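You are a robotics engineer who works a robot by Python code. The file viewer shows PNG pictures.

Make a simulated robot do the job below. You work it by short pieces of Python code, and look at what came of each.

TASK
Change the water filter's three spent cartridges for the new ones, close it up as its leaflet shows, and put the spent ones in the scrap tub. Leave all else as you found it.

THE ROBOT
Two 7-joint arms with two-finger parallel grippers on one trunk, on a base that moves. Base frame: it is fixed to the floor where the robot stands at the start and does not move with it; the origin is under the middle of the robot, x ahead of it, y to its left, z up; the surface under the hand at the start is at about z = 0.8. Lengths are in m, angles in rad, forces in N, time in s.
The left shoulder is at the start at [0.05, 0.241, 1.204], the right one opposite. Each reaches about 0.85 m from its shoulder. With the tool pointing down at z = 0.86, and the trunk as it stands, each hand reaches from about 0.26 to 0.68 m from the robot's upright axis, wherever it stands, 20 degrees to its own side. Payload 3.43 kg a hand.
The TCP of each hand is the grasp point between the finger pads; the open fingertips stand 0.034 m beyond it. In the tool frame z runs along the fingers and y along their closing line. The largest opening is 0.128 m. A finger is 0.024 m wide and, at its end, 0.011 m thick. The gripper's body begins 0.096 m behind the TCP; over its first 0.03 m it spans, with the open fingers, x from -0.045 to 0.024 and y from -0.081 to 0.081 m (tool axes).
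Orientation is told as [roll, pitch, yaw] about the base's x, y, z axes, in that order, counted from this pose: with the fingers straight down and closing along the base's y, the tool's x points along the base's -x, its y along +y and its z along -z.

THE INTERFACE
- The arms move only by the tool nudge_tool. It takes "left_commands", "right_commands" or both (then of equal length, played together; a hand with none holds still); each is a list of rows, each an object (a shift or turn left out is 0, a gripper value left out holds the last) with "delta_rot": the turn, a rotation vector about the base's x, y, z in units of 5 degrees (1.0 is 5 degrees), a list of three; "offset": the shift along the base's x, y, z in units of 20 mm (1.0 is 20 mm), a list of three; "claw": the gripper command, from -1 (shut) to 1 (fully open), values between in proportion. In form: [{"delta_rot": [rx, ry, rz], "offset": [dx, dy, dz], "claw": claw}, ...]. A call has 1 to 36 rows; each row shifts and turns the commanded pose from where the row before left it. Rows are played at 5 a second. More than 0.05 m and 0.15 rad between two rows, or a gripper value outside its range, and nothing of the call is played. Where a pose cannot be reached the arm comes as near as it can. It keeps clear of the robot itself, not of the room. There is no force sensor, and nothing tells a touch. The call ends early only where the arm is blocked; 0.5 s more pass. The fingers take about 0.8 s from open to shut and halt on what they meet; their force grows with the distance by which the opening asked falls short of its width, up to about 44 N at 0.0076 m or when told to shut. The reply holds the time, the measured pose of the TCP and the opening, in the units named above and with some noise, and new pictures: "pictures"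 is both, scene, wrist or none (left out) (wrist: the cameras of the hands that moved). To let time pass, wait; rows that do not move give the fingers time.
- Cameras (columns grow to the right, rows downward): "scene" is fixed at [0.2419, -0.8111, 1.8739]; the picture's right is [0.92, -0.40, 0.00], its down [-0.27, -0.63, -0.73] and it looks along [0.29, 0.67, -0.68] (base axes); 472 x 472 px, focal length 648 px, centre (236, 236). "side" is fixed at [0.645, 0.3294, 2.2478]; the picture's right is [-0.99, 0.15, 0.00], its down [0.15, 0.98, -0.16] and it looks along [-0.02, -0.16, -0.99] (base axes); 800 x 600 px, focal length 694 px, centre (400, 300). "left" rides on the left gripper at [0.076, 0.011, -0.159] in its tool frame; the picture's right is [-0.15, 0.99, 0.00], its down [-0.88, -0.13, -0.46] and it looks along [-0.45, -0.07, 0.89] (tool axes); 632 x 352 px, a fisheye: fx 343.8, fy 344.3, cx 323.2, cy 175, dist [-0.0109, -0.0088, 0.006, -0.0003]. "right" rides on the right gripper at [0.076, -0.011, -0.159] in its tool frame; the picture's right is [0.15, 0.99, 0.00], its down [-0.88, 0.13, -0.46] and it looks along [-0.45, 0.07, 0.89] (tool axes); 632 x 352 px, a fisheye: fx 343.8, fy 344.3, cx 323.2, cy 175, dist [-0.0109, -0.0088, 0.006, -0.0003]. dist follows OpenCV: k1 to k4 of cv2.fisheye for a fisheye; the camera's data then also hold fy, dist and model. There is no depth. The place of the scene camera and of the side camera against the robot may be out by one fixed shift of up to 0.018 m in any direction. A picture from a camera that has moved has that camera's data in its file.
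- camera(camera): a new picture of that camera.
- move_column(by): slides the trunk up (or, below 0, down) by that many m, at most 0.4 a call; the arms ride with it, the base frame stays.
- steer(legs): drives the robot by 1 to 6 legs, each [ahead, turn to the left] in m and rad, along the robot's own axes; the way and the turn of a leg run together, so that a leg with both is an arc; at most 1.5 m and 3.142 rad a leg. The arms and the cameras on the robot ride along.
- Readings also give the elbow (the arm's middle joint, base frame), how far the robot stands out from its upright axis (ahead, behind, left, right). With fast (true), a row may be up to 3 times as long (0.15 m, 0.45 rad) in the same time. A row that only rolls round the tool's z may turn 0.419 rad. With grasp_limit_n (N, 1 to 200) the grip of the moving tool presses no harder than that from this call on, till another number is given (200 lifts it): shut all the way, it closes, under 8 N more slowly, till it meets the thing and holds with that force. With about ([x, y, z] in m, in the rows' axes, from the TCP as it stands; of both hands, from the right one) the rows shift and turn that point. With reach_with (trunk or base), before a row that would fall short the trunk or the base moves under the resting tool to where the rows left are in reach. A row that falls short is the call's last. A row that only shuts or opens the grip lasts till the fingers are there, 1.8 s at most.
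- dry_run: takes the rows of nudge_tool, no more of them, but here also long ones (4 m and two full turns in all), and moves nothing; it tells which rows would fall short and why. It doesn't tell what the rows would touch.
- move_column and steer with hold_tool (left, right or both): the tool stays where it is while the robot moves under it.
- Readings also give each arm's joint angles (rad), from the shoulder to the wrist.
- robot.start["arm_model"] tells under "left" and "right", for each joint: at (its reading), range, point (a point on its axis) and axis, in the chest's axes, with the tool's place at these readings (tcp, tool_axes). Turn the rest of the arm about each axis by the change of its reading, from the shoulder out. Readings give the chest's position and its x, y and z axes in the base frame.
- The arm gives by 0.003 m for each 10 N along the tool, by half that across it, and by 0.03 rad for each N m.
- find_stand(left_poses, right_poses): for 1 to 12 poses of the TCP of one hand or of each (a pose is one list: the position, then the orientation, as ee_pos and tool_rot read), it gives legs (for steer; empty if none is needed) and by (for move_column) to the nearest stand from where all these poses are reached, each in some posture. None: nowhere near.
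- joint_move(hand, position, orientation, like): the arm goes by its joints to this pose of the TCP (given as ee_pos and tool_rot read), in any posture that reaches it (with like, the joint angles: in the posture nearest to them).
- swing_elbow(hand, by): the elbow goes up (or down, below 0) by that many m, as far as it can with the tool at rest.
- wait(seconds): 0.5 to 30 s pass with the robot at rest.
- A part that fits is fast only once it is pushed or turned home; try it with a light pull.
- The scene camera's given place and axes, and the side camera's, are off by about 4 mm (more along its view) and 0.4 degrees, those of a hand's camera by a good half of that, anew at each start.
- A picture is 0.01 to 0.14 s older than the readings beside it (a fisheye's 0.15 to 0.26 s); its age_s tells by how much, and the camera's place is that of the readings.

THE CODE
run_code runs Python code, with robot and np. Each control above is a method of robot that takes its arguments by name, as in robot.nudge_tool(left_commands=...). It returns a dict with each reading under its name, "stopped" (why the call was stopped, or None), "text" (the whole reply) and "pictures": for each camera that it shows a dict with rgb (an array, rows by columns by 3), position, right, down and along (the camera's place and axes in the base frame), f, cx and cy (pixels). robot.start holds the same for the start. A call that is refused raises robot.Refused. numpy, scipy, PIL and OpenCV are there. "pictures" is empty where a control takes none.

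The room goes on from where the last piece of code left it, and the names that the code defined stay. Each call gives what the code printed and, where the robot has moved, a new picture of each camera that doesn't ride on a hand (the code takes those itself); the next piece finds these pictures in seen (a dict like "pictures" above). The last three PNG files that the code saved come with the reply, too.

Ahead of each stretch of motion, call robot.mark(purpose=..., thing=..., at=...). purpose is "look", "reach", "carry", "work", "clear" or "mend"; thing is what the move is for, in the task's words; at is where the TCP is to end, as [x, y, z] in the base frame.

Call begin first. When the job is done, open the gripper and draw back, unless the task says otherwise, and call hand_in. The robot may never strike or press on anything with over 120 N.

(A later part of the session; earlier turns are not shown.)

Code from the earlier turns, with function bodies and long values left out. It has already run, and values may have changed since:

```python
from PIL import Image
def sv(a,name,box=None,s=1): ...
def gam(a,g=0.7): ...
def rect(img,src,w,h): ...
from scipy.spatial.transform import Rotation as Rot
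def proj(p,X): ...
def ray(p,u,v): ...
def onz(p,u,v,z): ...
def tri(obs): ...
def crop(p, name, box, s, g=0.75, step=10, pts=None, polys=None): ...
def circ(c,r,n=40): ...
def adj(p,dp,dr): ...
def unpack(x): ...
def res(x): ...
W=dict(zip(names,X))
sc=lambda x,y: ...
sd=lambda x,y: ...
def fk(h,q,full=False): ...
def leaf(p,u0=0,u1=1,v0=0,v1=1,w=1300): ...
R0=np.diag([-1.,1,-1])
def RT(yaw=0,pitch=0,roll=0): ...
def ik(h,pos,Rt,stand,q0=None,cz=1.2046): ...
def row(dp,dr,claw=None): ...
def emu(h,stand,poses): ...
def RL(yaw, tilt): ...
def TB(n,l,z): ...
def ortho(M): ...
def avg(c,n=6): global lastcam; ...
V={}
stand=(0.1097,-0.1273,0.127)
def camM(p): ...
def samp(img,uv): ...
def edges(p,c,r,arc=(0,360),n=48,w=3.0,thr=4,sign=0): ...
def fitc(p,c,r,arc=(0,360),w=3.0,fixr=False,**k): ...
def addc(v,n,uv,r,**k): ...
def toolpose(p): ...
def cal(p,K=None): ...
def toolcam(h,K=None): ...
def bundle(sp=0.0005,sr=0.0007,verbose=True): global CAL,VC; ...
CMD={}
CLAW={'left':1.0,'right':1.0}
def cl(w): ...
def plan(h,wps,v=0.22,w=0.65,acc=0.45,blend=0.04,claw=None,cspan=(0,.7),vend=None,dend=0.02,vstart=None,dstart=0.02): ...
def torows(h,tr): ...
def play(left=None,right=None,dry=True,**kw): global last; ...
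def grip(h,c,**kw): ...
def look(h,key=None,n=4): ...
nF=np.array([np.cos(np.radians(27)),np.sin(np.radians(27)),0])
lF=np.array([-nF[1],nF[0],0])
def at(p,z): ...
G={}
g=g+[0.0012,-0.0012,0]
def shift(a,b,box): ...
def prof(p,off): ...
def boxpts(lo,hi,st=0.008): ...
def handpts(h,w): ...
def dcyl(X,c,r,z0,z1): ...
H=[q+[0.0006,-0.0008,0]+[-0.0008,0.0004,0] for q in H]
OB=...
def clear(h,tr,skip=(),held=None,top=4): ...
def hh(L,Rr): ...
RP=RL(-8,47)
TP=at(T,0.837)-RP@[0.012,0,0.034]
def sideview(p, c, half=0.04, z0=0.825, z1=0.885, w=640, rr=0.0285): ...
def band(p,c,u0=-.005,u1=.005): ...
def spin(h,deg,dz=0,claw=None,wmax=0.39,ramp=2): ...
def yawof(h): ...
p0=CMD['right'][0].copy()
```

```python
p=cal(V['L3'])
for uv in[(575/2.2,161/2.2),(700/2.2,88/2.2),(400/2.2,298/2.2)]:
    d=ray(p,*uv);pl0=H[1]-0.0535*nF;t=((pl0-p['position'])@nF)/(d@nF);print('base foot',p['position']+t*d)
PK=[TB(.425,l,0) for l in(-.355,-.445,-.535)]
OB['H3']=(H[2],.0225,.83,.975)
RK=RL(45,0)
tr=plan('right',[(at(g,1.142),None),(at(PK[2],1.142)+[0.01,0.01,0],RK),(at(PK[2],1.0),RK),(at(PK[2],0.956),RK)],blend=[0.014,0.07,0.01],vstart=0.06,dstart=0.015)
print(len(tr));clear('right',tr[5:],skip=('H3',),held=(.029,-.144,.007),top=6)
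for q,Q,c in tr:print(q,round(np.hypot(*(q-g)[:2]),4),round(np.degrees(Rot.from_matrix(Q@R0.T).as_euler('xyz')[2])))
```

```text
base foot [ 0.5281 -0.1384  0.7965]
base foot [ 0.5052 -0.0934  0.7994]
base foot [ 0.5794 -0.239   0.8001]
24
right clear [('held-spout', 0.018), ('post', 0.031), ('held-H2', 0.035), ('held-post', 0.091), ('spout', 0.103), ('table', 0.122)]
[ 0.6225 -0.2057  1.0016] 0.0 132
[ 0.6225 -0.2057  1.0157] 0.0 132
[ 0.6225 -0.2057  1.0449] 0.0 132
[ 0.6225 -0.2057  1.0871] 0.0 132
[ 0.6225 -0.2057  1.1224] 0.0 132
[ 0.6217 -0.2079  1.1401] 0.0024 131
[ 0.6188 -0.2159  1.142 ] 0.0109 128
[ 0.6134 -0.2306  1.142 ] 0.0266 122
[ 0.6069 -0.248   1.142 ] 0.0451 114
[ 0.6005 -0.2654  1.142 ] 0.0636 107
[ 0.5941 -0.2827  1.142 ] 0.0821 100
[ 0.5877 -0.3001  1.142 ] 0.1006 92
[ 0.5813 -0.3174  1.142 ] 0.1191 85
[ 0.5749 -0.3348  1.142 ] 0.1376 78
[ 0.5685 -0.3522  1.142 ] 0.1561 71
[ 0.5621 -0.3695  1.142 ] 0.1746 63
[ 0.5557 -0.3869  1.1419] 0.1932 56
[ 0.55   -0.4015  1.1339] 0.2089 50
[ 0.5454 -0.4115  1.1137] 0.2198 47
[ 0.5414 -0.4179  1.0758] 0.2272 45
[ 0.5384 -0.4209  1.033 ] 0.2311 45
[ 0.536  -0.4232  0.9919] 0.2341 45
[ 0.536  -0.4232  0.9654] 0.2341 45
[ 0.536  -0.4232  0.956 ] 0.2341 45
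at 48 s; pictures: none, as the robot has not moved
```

```python
Ls=[(cal(V['L3']),200/2.2,500/2.2),(cal(V['R1']),230/2.2,420/2.2),(cal(V['R1']),20/2.2,630/2.2),(cal(V['scene']),230+850/4,170+830/4),(cal(V['L1']),60/2.2,440/2.2)]
A=[];b=[]
for p,u,v in Ls:
    d=ray(p,u,v)[:2];n_=np.array([-d[1],d[0]])/np.linalg.norm(d);A.append(n_);b.append(n_@p['position'][:2])
post=np.linalg.lstsq(np.array(A),np.array(b),rcond=None)[0];print(post,np.array(A)@post-b)
OB['post']=(post,.02,0,2)
PK=[TB(.42,l,0) for l in(-.345,-.435,-.525)]
tr=plan('right',[(at(g,1.142),None),(at(PK[2],1.142),RK),(at(PK[2],0.9505),RK)],blend=[0.014,0.07],vstart=0.12,dstart=0.12,vend=0.08,dend=0.02)
clear('right',tr[7:],skip=('H3',),held=(.029,-.144,.007),top=6);print(len(tr))
```

```text
[ 0.6724 -0.477 ] [ 0.0029 -0.0061  0.0012  0.0014  0.0019]
right clear [('held-spout', 0.023), ('held-H2', 0.04), ('post', 0.046), ('spout', 0.098), ('held-post', 0.108), ('table', 0.116)]
26
at 48 s; pictures: none, as the robot has not moved
```

```python
robot.mark(purpose='carry',thing='third housing, to stand it on the table',at=list(at(PK[2],0.943)))
tr=plan('right',[(at(g,1.142),None),(at(PK[2],1.142),RK),(at(PK[2],0.9425),RK)],blend=[0.014,0.07],vstart=0.12,dstart=0.12,vend=0.03,dend=0.008)
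play(right=tr)
p=look('right','R11');pl=look('left','L11')
crop(p,'a.png',(0,0,632,352),2.2,step=20)
crop(pl,'b.png',(100,100,400,300),4)
```

```text
right n 26 t 53.5 cmd [ 0.5289 -0.4146  0.9425] err mm [-1.2 -0.2 -0.1] mrad [-3.  3. -0.] open 0.0577 elbow [0.3331, -0.6387, 1.2115] chest z 1.2039
  cam tool pose [ 0.5282 -0.416   0.942 ] -cmd mm [-0.7 -1.4 -0.5] mrad [-1.6 -0.  -0.1]
  cam tool pose [ 0.5126 -0.1014  0.8694] -cmd mm [ 0.4 -1.   2.5] mrad [ -5.5 -12.2  -0.3]
at 53 s; pictures: scene, side, a.png, b.png
```

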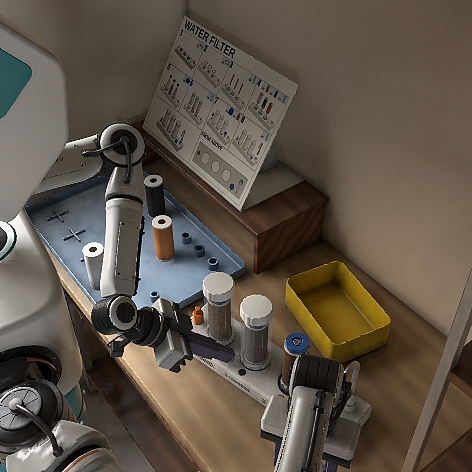

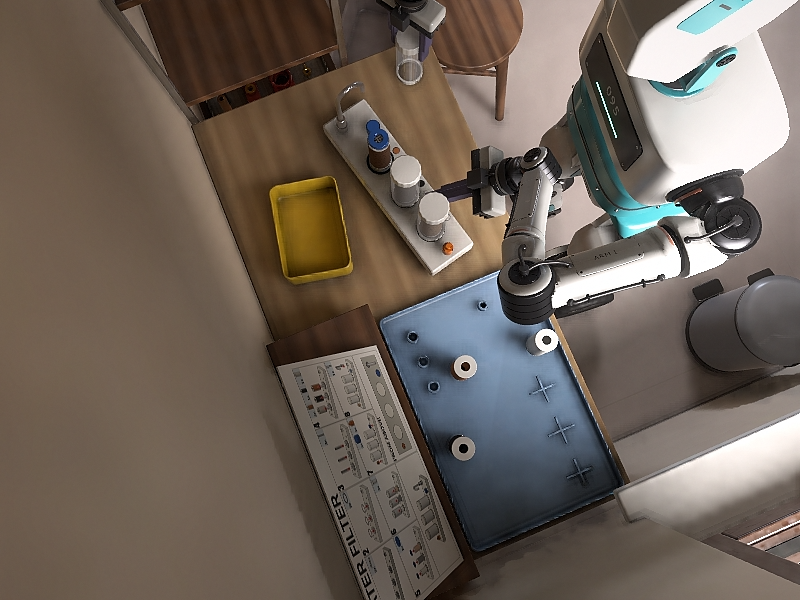

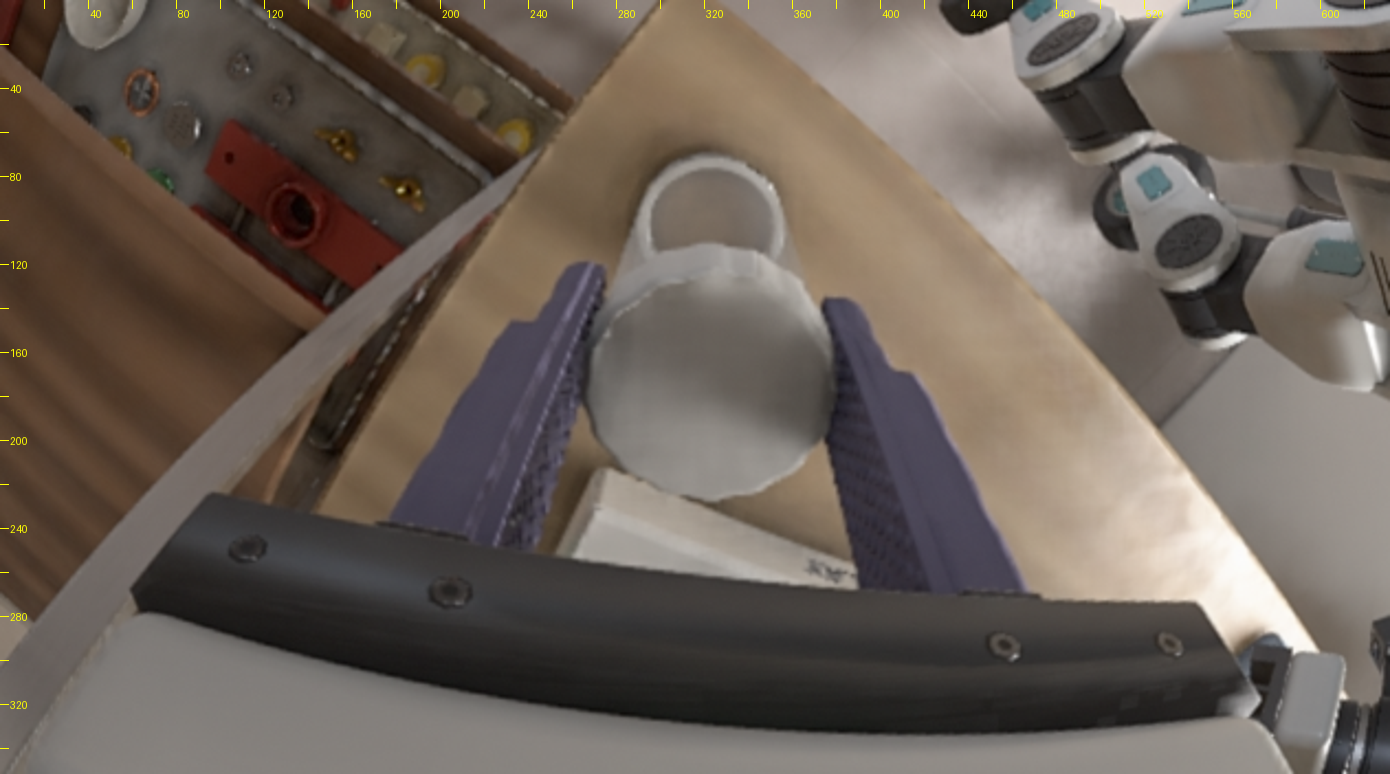

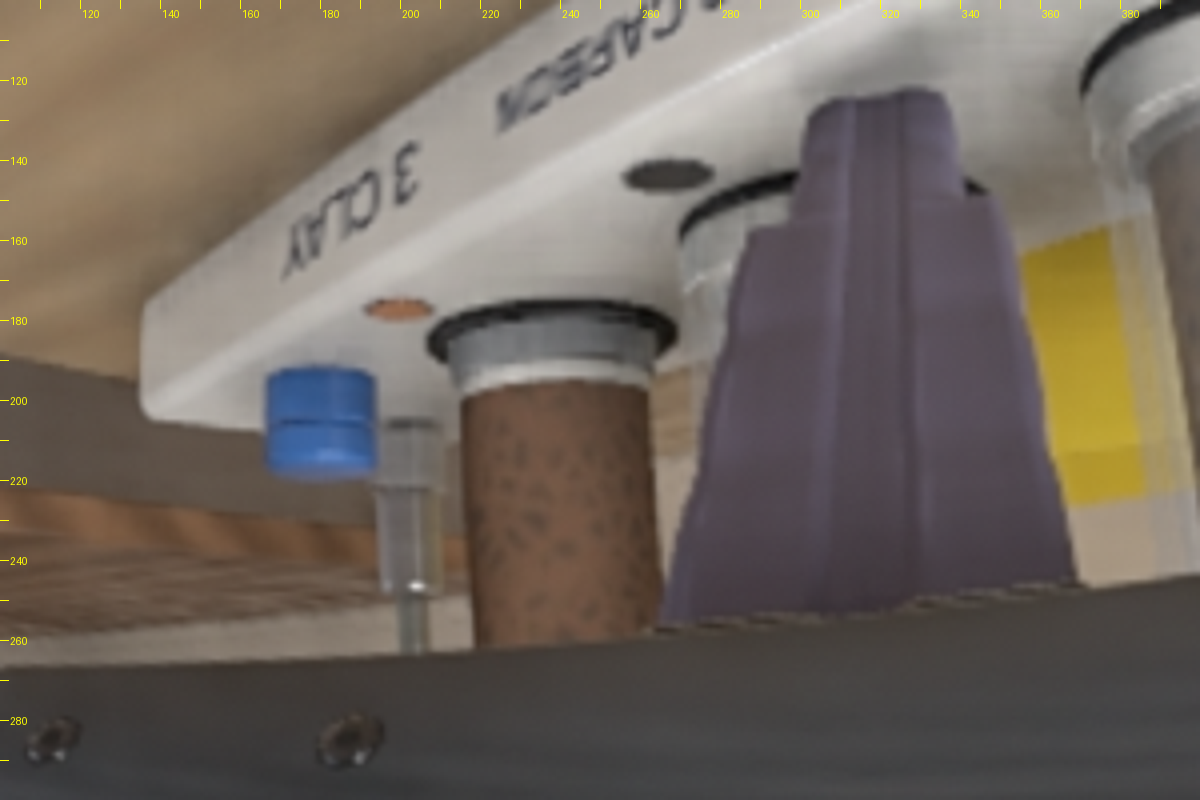

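```python
play(right=[(CMD['right'][0]+[0,0,-0.0015],RK,-1)],dry=False)
p=look('right')
sN=avg('scene',10);dN=avg('side',10)
a=crop(sN,None,(270,320,325,375),12,g=.8);b=crop(dN,None,(352,112,407,167),12,g=.8)
Image.fromarray(np.hstack([a,b])).save('a.png')
```

```text
right n 1 t 54.2 cmd [ 0.5289 -0.4146  0.941 ] err mm [ 0.   0.5 -0.5] mrad [-2. -1. -0.] open 0.0577 elbow [0.3304, -0.6376, 1.2112] chest z 1.2039
  cam tool pose [ 0.5286 -0.4142  0.9418] -cmd mm [-0.3  0.5  0.8] mrad [-0.6  0.4  0.4]
at 54 s; pictures: scene, side, a.png
```

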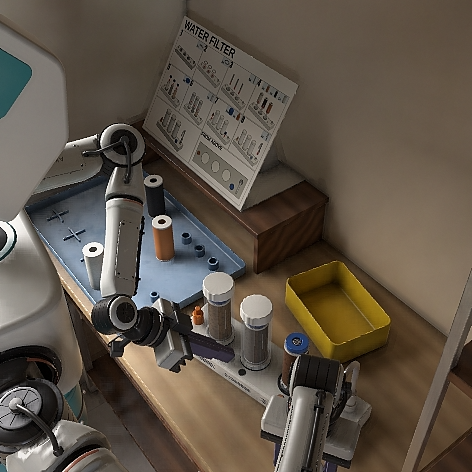

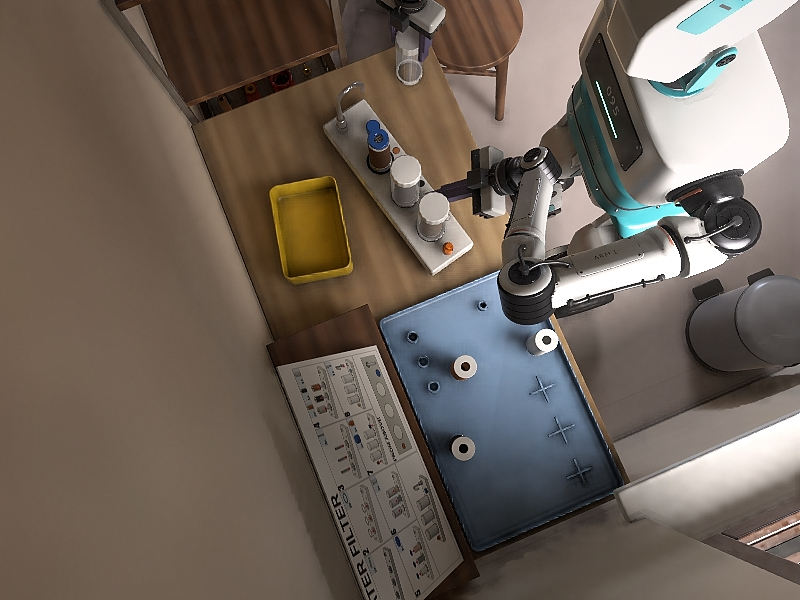

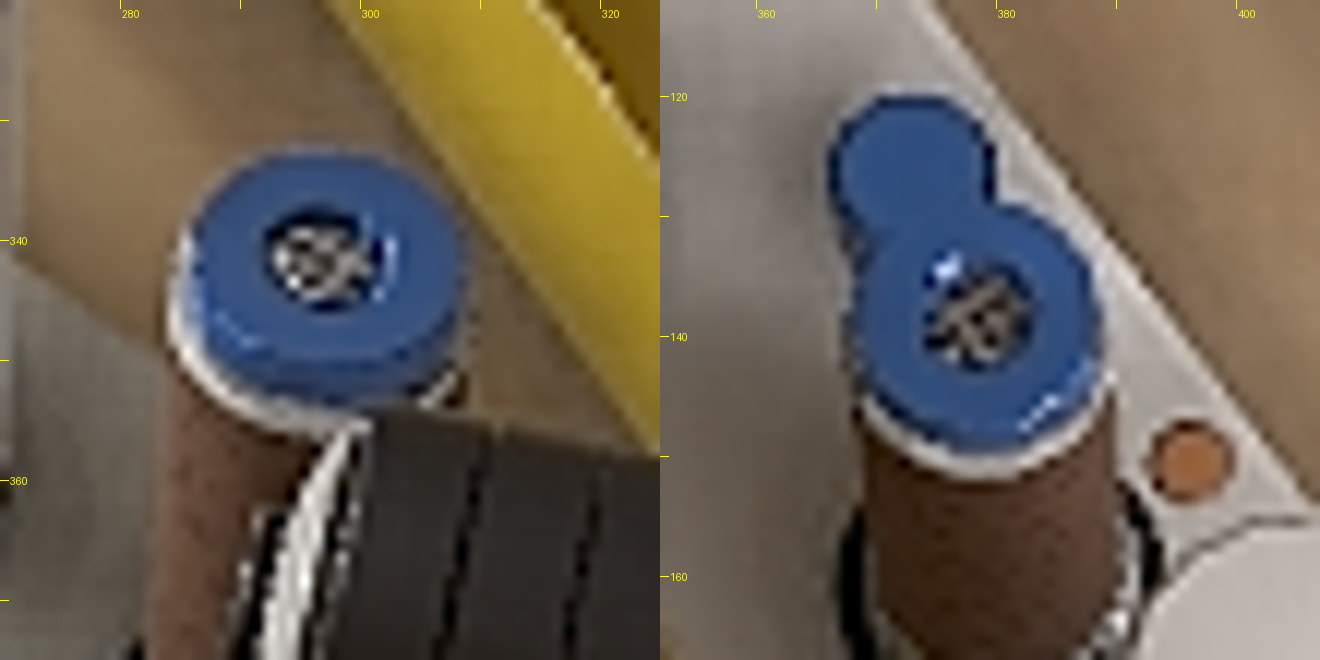

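```python
Lh=(CMD['left'][0]+[0,0,.003],CMD['left'][1],-1)
for k in(1,0):print('hands',k,min(hh(Lh,(at(H[k],.984),RL(y,0),cl(.069))) for y in range(-90,240,15)))
G['P3']=CMD['right'][0].copy()
robot.mark(purpose='clear',thing='third housing',at=list(at(PK[2],1.04)))
grip('right',cl(0.072))
V['R12']=avg('right')
OB['P3']=(PK[2],.029,.8,.95)
g2=g+0.09*lF
tr=plan('right',[(at(PK[2],1.05),RK),(at(g2,1.06),RL(-30,0)),(at(g2,1.03),RL(-30,0))],blend=[0.045,0.025])
clear('right',tr)
robot.mark(purpose='reach',thing='second housing of the water filter',at=list(at(g2,0.984)))
play(right=tr)
p=look('right','R13')
crop(p,'a.png',(130,0,530,280),3.4,polys=[circ(at(CMD['right'][0],0.9905),.029)],pts=[W['dotO'],W['dotK'],W['dotW']])
print(last['right_joint angles'])
```

```text
hands 1 0.05601282956802106
hands 0 0.013847857532626287
right n 1 t 55.0 cmd [ 0.5289 -0.4146  0.941 ] err mm [ 0.5 -0.3 -0.8] mrad [-1. -2. -0.] open 0.0719 elbow [0.3317, -0.6375, 1.2077] chest z 1.2039
right clear [('P3', 0.007), ('H2', 0.009), ('H1', 0.035), ('post', 0.046)]
right n 17 t 58.9 cmd [ 0.5817 -0.1255  1.03  ] err mm [0.5 1.2 1.4] mrad [3. 4. 4.] open 0.0719 elbow [0.4867, -0.4102, 1.2822] chest z 1.2024
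  cam tool pose [ 0.58   -0.1238  1.0307] -cmd mm [-1.7  1.6  0.7] mrad [3.4 4.2 5.9]
[1.868, 0.349, -1.761, 1.566, 1.854, -1.489, 1.824]
at 59 s; pictures: scene, side, a.png
```

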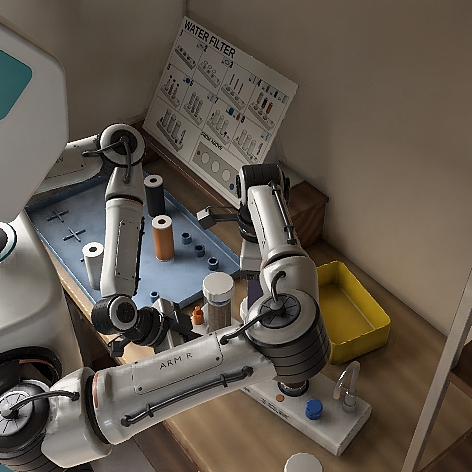

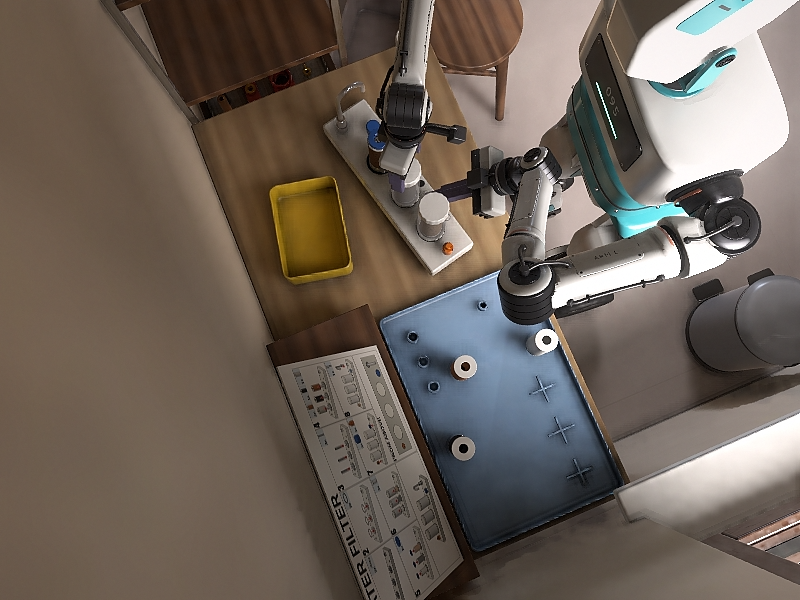

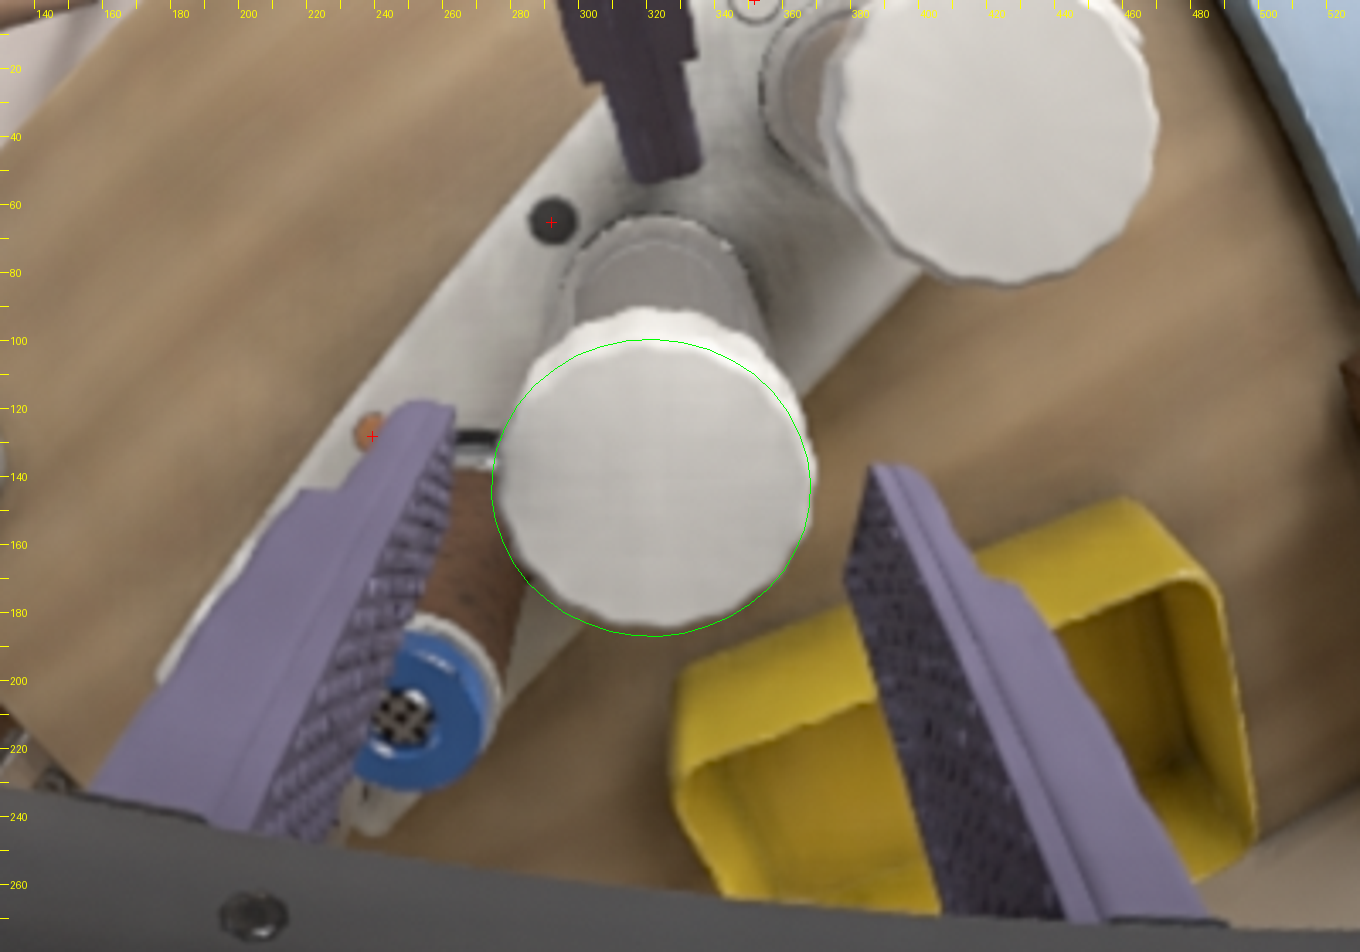

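```python
def hcam(h,p,Rrel=R0):
    # camera in a frame at the TCP: x ahead, y left, z up (Rrel = tool axes in that frame)
    q=toolcam(h);q['rgb']=p['rgb']
    for k in('position','right','down','along'):q[k]=Rrel@q[k]
    return q
def topfit(h,p,z,r=.0285,arc=(-100,100),w=4,c0=(0,0),Rrel=R0,**k):
    return fitc(hcam(h,p,Rrel),[c0[0],c0[1],z],r,arc=arc,w=w,**k)
for k,z in[('R2',.9905-1.035),('R3',.9905-.983),('R8',.9921-.9845),('R11',.0065),('R12',.0085),('R13',.9905-1.0305)]:
    print(k,topfit('right',V[k],z))
```

```text
R2 (array([-0.001 ,  0.0013, -0.0445]), np.float64(0.02808784260126205), np.float64(0.3972020499514426), 47)
R3 (array([0.0007, 0.0003, 0.0075]), np.float64(0.027896818447864295), np.float64(0.621240676651455), 46)
R8 (array([ 0.0009, -0.0007,  0.0076]), np.float64(0.027886074504110063), np.float64(0.45824063664901554), 45)
R11 (array([ 0.0021, -0.    ,  0.0065]), np.float64(0.02852473746162863), np.float64(0.3214535154959241), 35)
R12 (array([0.0001, 0.0002, 0.0085]), np.float64(0.027246358272259418), np.float64(0.4283487690040788), 46)
R13 (array([ 0.0007,  0.0002, -0.04  ]), np.float64(0.0283306391638409), np.float64(0.35207928365543784), 44)
at 59 s; pictures: none, as the robot has not moved
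```

```python
def j7(h='right'): return last[h+'_joint angles'][6]
def zerr(h='right'): return last[h+'_ee_pos'][2]-CMD[h][0][2]
def rewind(deg,h='right',dz=0):
    play(**{h:[(CMD[h][0]+[0,0,dz],CMD[h][1],cl(0.069))]},dry=False)
    play(**{h:spin(h,deg)})
    grip(h,-1)
g2=at(CMD['right'][0]+CMD['right'][1]@[-0.0004,0.0002,0],0.984)
play(right=plan('right',[(g2,None)],claw=cl(0.069),cspan=(0,.3),v=0.12))
grip('right',-1)
V['R14']=avg('right')
robot.mark(purpose='work',thing='second housing: unscrew it',at=list(at(g2,0.993)))
play(right=spin('right',np.degrees(j7()+2.82),dz=0.0022,ramp=3));tot=yawof('right')%360+30;print(tot,j7())
p=look('right','R15');pl=look('left','L12')
crop(p,'a.png',(130,0,530,280),3,pts=[W['dotO'],W['dotK'],W['dotW']])
crop(pl,'b.png',(100,60,500,280),3,pts=[W['dotO'],W['dotK'],W['dotW']])
```

```text
right n 4 t 60.1 cmd [ 0.5821 -0.1255  0.984 ] err mm [-0.1 -0.4 -1. ] mrad [3. 4. 4.] open 0.0698 elbow [0.4925, -0.4098, 1.2625] chest z 1.2024
right n 1 t 61.2 cmd [ 0.5821 -0.1255  0.984 ] err mm [ 0.3 -0.8 -0.9] mrad [3. 4. 4.] open 0.0582 elbow [0.4925, -0.4098, 1.2625] chest z 1.2024
right n 15 t 64.6 cmd [ 0.5821 -0.1255  0.9862] err mm [-0.4 -0.6 -0.6] mrad [ 4. -1.  3.] open 0.0582 elbow [0.4949, -0.4139, 1.2262] chest z 1.2022
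267.05562831047666 -2.796
  cam tool pose [ 0.5812 -0.1259  0.9871] -cmd mm [-0.9 -0.4  0.9] mrad [ 2.1 -0.1  4.3]
  cam tool pose [ 0.5125 -0.1015  0.8695] -cmd mm [ 0.3 -1.2  2.5] mrad [ -5.7 -12.4  -0.6]
at 65 s; pictures: scene, side, a.png, b.png
```

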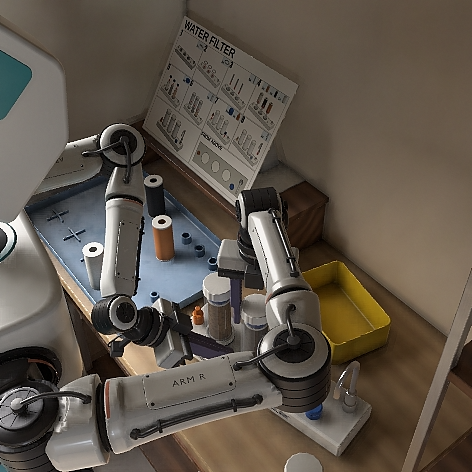

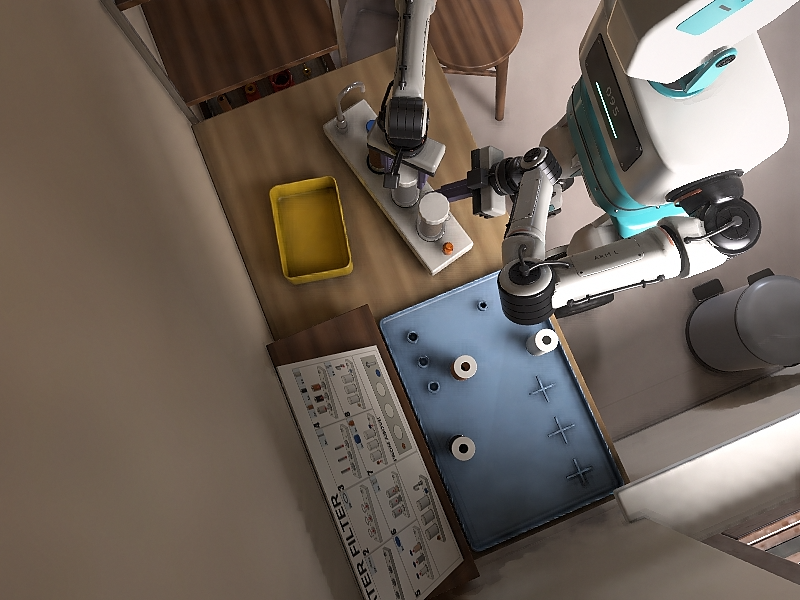

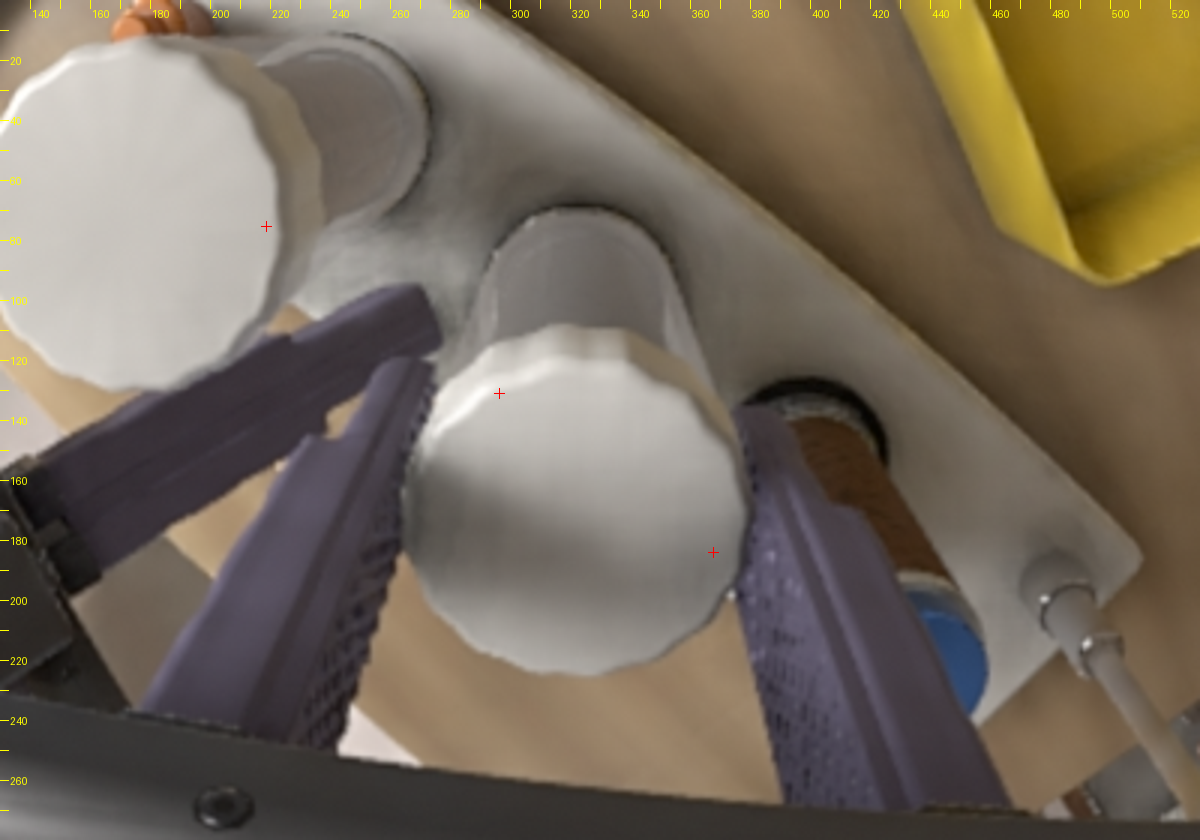

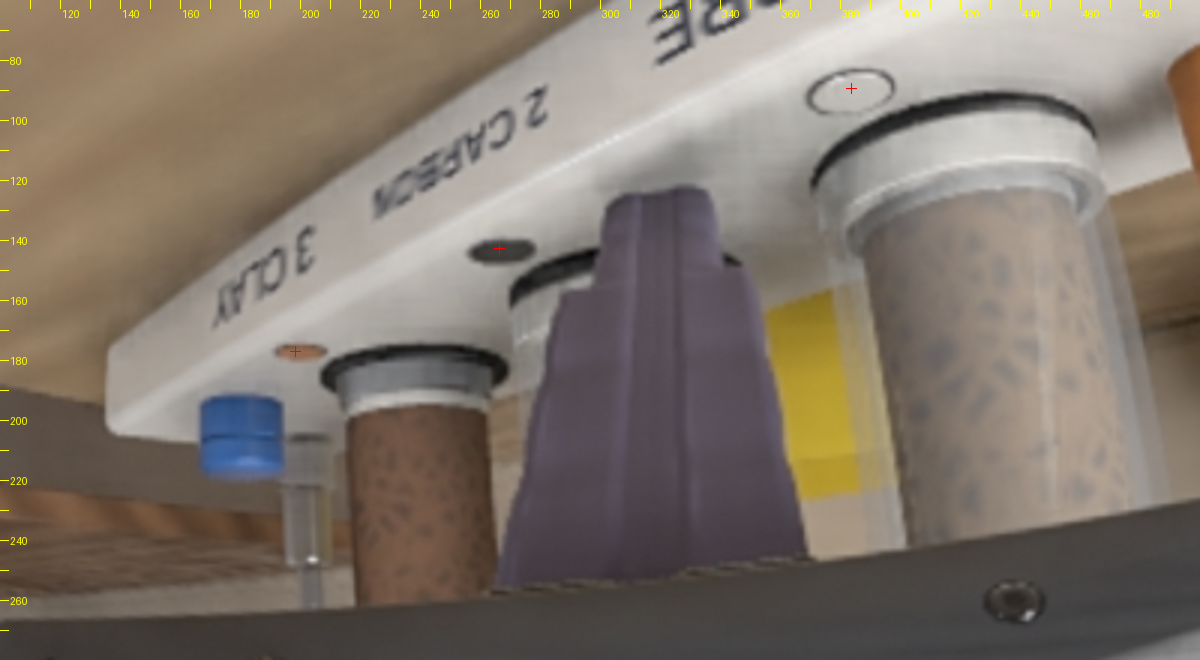

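```python
rewind(-292.5)
play(right=spin('right',292.5,dz=0.0024))
rewind(-270)
V['R16']=avg('right')
play(right=spin('right',120,dz=0.004))
p=look('right');pl=look('left','L13')
sv(np.hstack([sideview(cal(V[k]),H[1]) for k in('L12','L13')]),'a.png')
```

```text
right n 1 t 65.3 cmd [ 0.5821 -0.1255  0.9862] err mm [ 0.3 -0.1  0.5] mrad [ 0. -4.  6.] open 0.0693 elbow [0.4949, -0.4139, 1.2262] chest z 1.2023
right n 16 t 69.0 cmd [ 0.5821 -0.1255  0.9862] err mm [-0.8  1.5  0.1] mrad [-3.  1. -4.] open 0.0693 elbow [0.4906, -0.4048, 1.2733] chest z 1.2037
right n 1 t 70.1 cmd [ 0.5821 -0.1255  0.9862] err mm [-0.3 -0.2 -0.4] mrad [-2. -1. -4.] open 0.058 elbow [0.4906, -0.4048, 1.2733] chest z 1.2037
right n 16 t 73.7 cmd [ 0.5821 -0.1255  0.9886] err mm [-0.1 -0.2 -0.2] mrad [-1.  1.  7.] open 0.058 elbow [0.4982, -0.4115, 1.2277] chest z 1.2069
right n 1 t 74.4 cmd [ 0.5821 -0.1255  0.9886] err mm [0.4 0.5 0.4] mrad [-1.  1.  7.] open 0.0688 elbow [0.4957, -0.4103, 1.2295] chest z 1.2069
right n 15 t 78.0 cmd [ 0.5821 -0.1255  0.9886] err mm [0.5 0.  0.6] mrad [-5. -0.  1.] open 0.0688 elbow [0.4925, -0.4105, 1.2685] chest z 1.2053
right n 1 t 79.4 cmd [ 0.5821 -0.1255  0.9886] err mm [-0.3 -1.2  2.3] mrad [-7.  1.  1.] open 0.0578 elbow [0.4925, -0.4105, 1.2685] chest z 1.2053
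right n 8 t 81.4 cmd [ 0.5821 -0.1255  0.9926] err mm [-0.5  0.1 -3.3] mrad [ 4. -2.  4.] open 0.0578 elbow [0.4939, -0.4134, 1.2451] chest z 1.2031
  cam tool pose [ 0.5824 -0.1266  0.9903] -cmd mm [ 0.3 -1.1 -2.3] mrad [ 2.3 -2.4  0. ]
  cam tool pose [ 0.5127 -0.1015  0.8695] -cmd mm [ 0.5 -1.2  2.5] mrad [ -5.5 -12.1  -0.6]
at 81 s; pictures: scene, side, a.png
```

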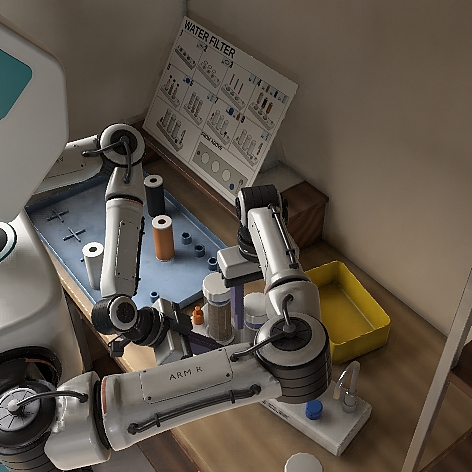

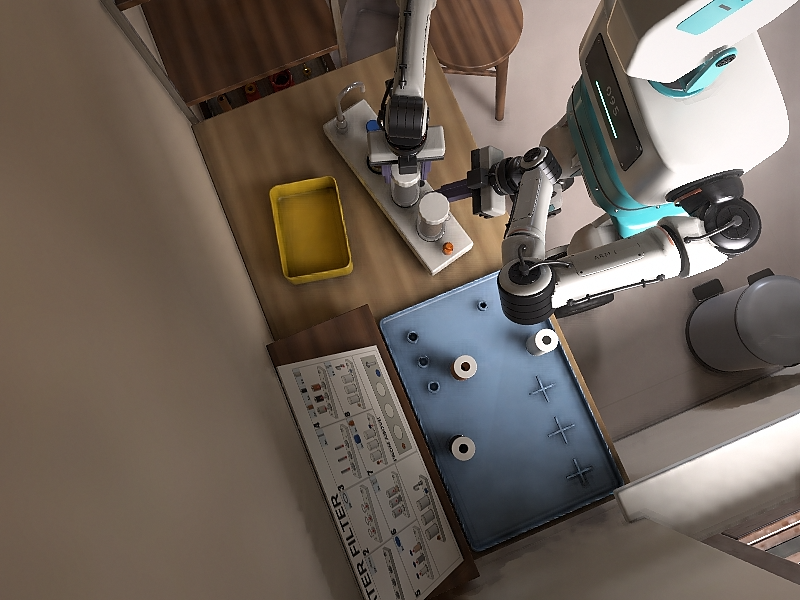

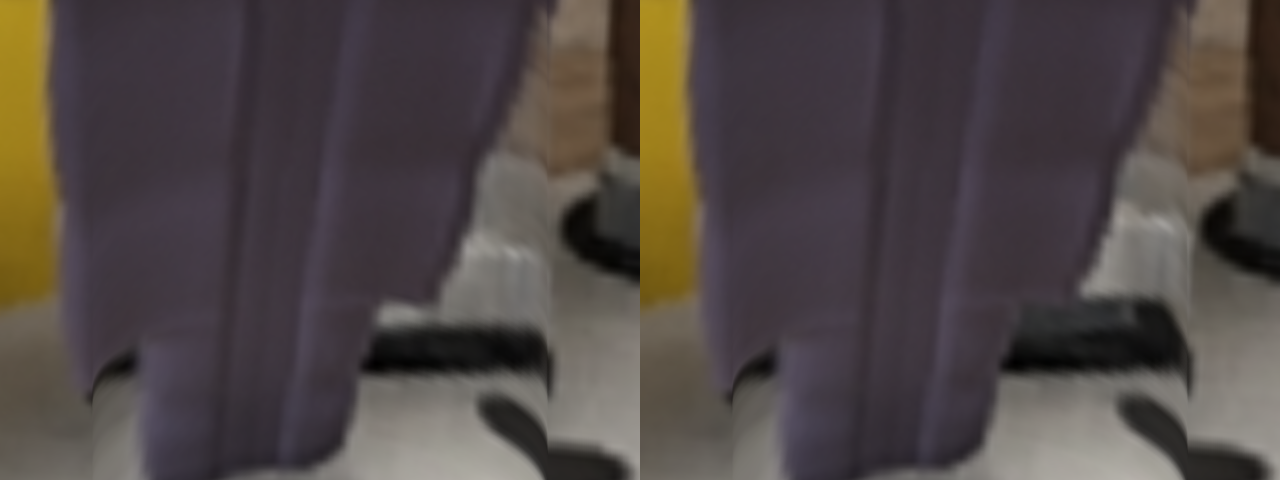

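```python
play(right=spin('right',62,dz=0.001))
p=look('right');pl=look('left','L14')
sv(np.hstack([sideview(cal(V[k]),H[1]) for k in('L13','L14')]),'a.png')
OB['H2']=(H[1],.0225,.83,.968)
tr=plan('right',[(at(g2,1.138),None),(at(PK[1],1.138),RK),(at(PK[1],0.9415),RK)],blend=[0.014,0.06],vstart=0.12,dstart=0.12,vend=0.03,dend=0.008)
clear('right',tr[7:],held=(.029,-.144,.007),top=7);print(len(tr),min(hh(Lh,t) for t in tr))
```

```text
right n 5 t 82.8 cmd [ 0.5821 -0.1255  0.9936] err mm [ 1.2 -0.7  0.1] mrad [ 1. -3.  6.] open 0.0578 elbow [0.4959, -0.4152, 1.2395] chest z 1.2033
  cam tool pose [ 0.584  -0.1254  0.993 ] -cmd mm [ 1.9  0.1 -0.6] mrad [ 0.2 -1.5  8.4]
  cam tool pose [ 0.5128 -0.1014  0.8694] -cmd mm [ 0.6 -1.   2.5] mrad [ -5.7 -12.9  -0.1]
right clear [('P3', 0.017), ('held-H3', 0.024), ('held-H2', 0.026), ('held-P3', 0.032), ('held-H1', 0.039), ('spout', 0.066), ('held-spout', 0.083)]
29 0.08532554790516438
at 83 s; pictures: scene, side, a.png
```

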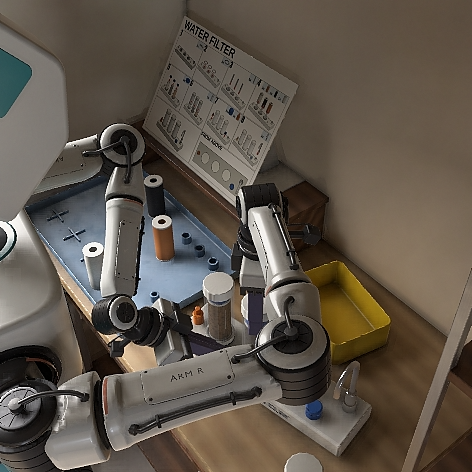

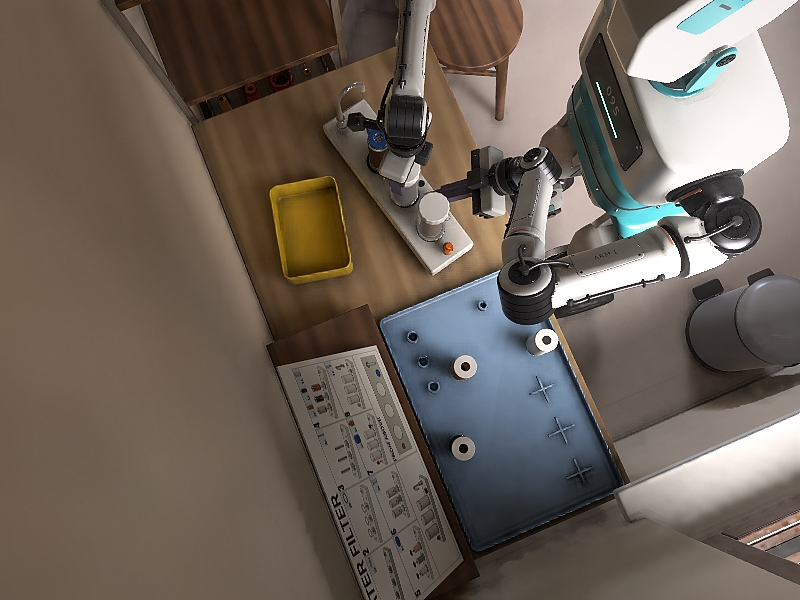

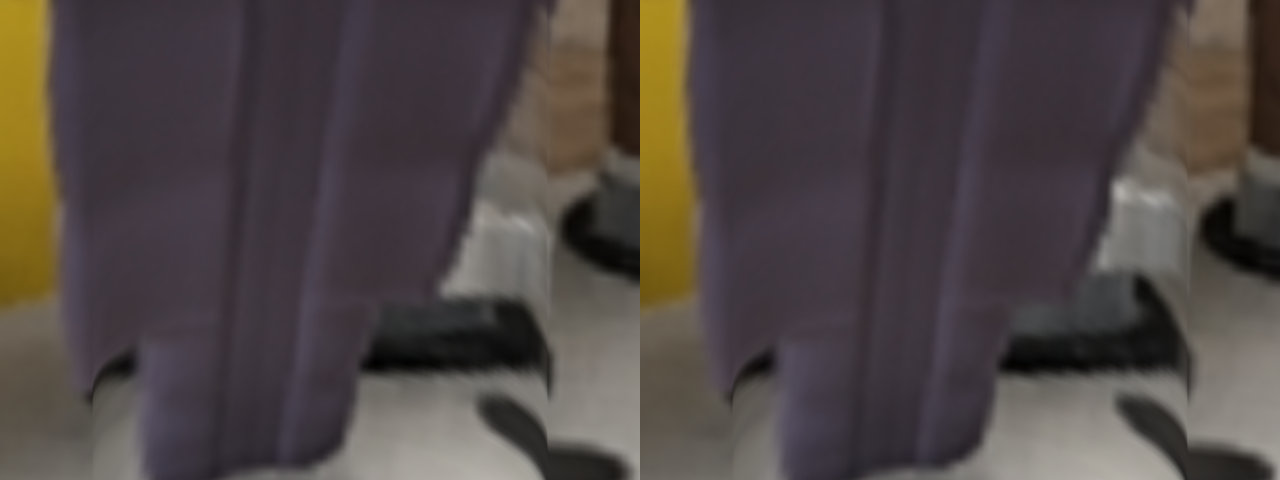

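```python
RW=RL(-10,0)
tl=plan('left',[(TP+[0,0,0.05]-RP[:,2]*0.035,RP),([0.44,0.06,1.03],RL(-9,15)),(at(W['cW'],1.03),RW),(at(W['cW'],0.965),RW)],claw=cl(0.07),cspan=(.45,.9),blend=[.03,.08,.04])
clear('left',tl);print(len(tl),min(hh(a,b) for a,b in zip(tl,tr)),ik('left',at(W['cW'],0.965),RW,stand))
print(robot.dry_run(left_commands=torows('left',tl))['text'])
```

```text
left clear [('H1', 0.008), ('H2', 0.02), ('cW', 0.029), ('table', 0.044)]
15 0.0884146681312178 (array([ 1.5205,  1.4807, -1.5343,  2.4117, -1.584 ,  1.5652, -2.5121]), np.float64(5.384525971126878e-07), np.float64(0.1015314324688954), array([0.1372, 0.4287, 1.2029]))
every row is in reach
at 83 s; pictures: scene, side
```

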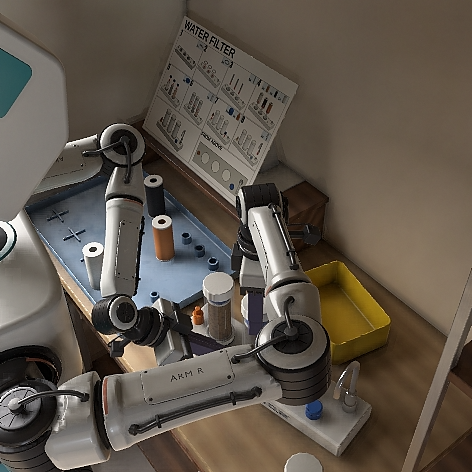

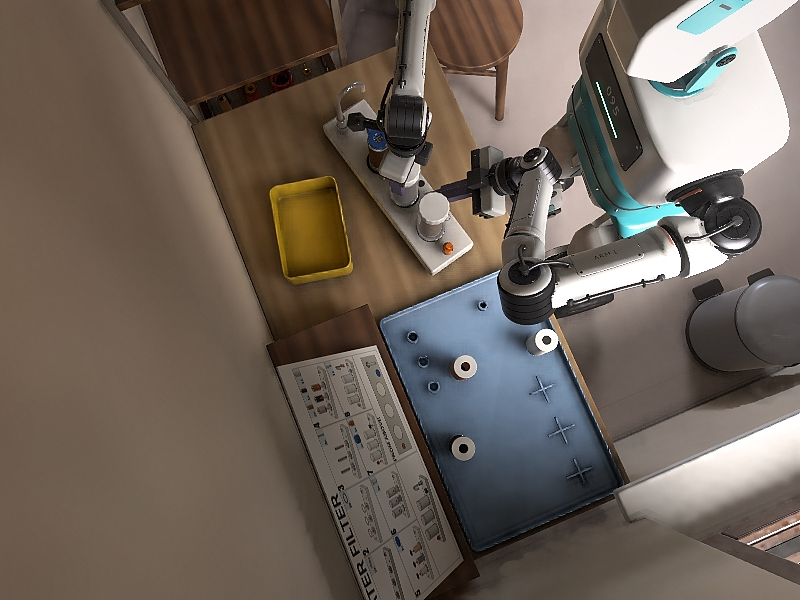

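```python
tl=plan('left',[(TP+[0,0,0.04]-RP[:,2]*0.06,RP),([0.42,0.04,1.03],RL(-9,20)),(at(W['cW'],1.03),RW),(at(W['cW'],0.965),RW)],claw=cl(0.07),cspan=(.5,.9),blend=[.03,.06,.04])
clear('left',tl)
hold=lambda h,n:[(CMD[h][0],CMD[h][1],CLAW[h])]*n
robot.mark(purpose='carry',thing='second housing, to stand it on the table',at=list(at(PK[1],0.942)))
play(left=hold('left',6)+tl,right=tr)
p=look('right','R17');pl=look('left','L15');print(last['left_joint angles'])
crop(p,'a.png',(0,0,632,352),2,step=20)
crop(pl,'b.png',(0,0,632,352),2,step=20,polys=[circ(W['cW'],.0225)])
```

```text
left clear [('H1', 0.018), ('H2', 0.021), ('cW', 0.029), ('table', 0.044)]
Traceback (most recent call last):
  File "code53", line 6, in <module>
    play(left=hold('left',6)+tl,right=tr)
    ~~~~^^^^^^^^^^^^^^^^^^^^^^^^^^^^^^^^^
  File "code19", line 50, in play
    if 'every row is in reach' not in d['text']:raise RuntimeError(d['text'])
                                                ^^^^^^^^^^^^^^^^^^^^^^^^^^^^^
RuntimeError: left hand would fall short: row 12, 13, 14, 15, 16, 17, 18 (row 12: joint 4 at its end (1 is at the shoulder); short by 0.012 m and 0.035 rad; another posture of the arm reaches the last pose; with reach_with the robot looks for a place from which the rows are in reach)
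at 83 s; pictures: scene, side
```

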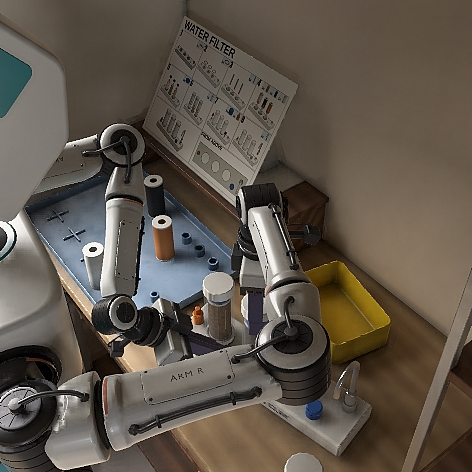

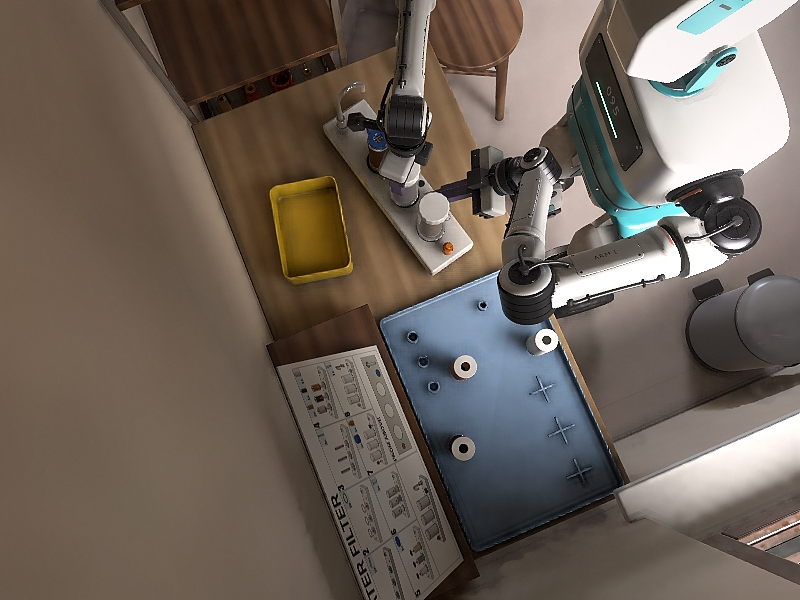

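```python
tl=plan('left',[(TP+[0,0,0.04]-RP[:,2]*0.05,RP),([0.43,0.02,1.04],RL(-9,8)),(at(W['cW'],1.03),RW),(at(W['cW'],0.965),RW)],claw=cl(0.07),cspan=(.5,.9),blend=[.03,.06,.04])
clear('left',tl);print(min(hh(a,b) for a,b in zip(hold('left',6)+tl,tr)))
play(left=hold('left',6)+tl,right=tr)
p=look('right','R17');pl=look('left','L15');print(last['left_joint angles'])
crop(p,'a.png',(0,0,632,352),2,step=20)
crop(pl,'b.png',(0,0,632,352),2,step=20,polys=[circ(W['cW'],.0225)])
```

```text
left clear [('H1', 0.018), ('H2', 0.021), ('cW', 0.029), ('table', 0.043)]
0.0853051842971236
left n 29 t 88.8 cmd [0.3598 0.2265 0.965 ] err mm [-0.3 -2.1 -0.3] mrad [-5. -2. -0.] open 0.07 elbow [0.1415, 0.4295, 1.2071] chest z 1.203
right n 29 t 88.8 cmd [ 0.5083 -0.3271  0.9415] err mm [-0.1 -1.   0.7] mrad [-4.  0. -0.] open 0.0578 elbow [0.3862, -0.5981, 1.2323] chest z 1.203
  cam tool pose [ 0.5083 -0.3284  0.9417] -cmd mm [-0.  -1.4  0.2] mrad [-3.5  0.4  0.5]
  cam tool pose [0.3597 0.2265 0.9661] -cmd mm [-0.1 -0.1  1.1] mrad [-4.1 -0.8 -2.3]
[1.749, 1.475, -1.766, 2.417, -1.569, 1.543, -2.506]
at 89 s; pictures: scene, side, a.png, b.png
```

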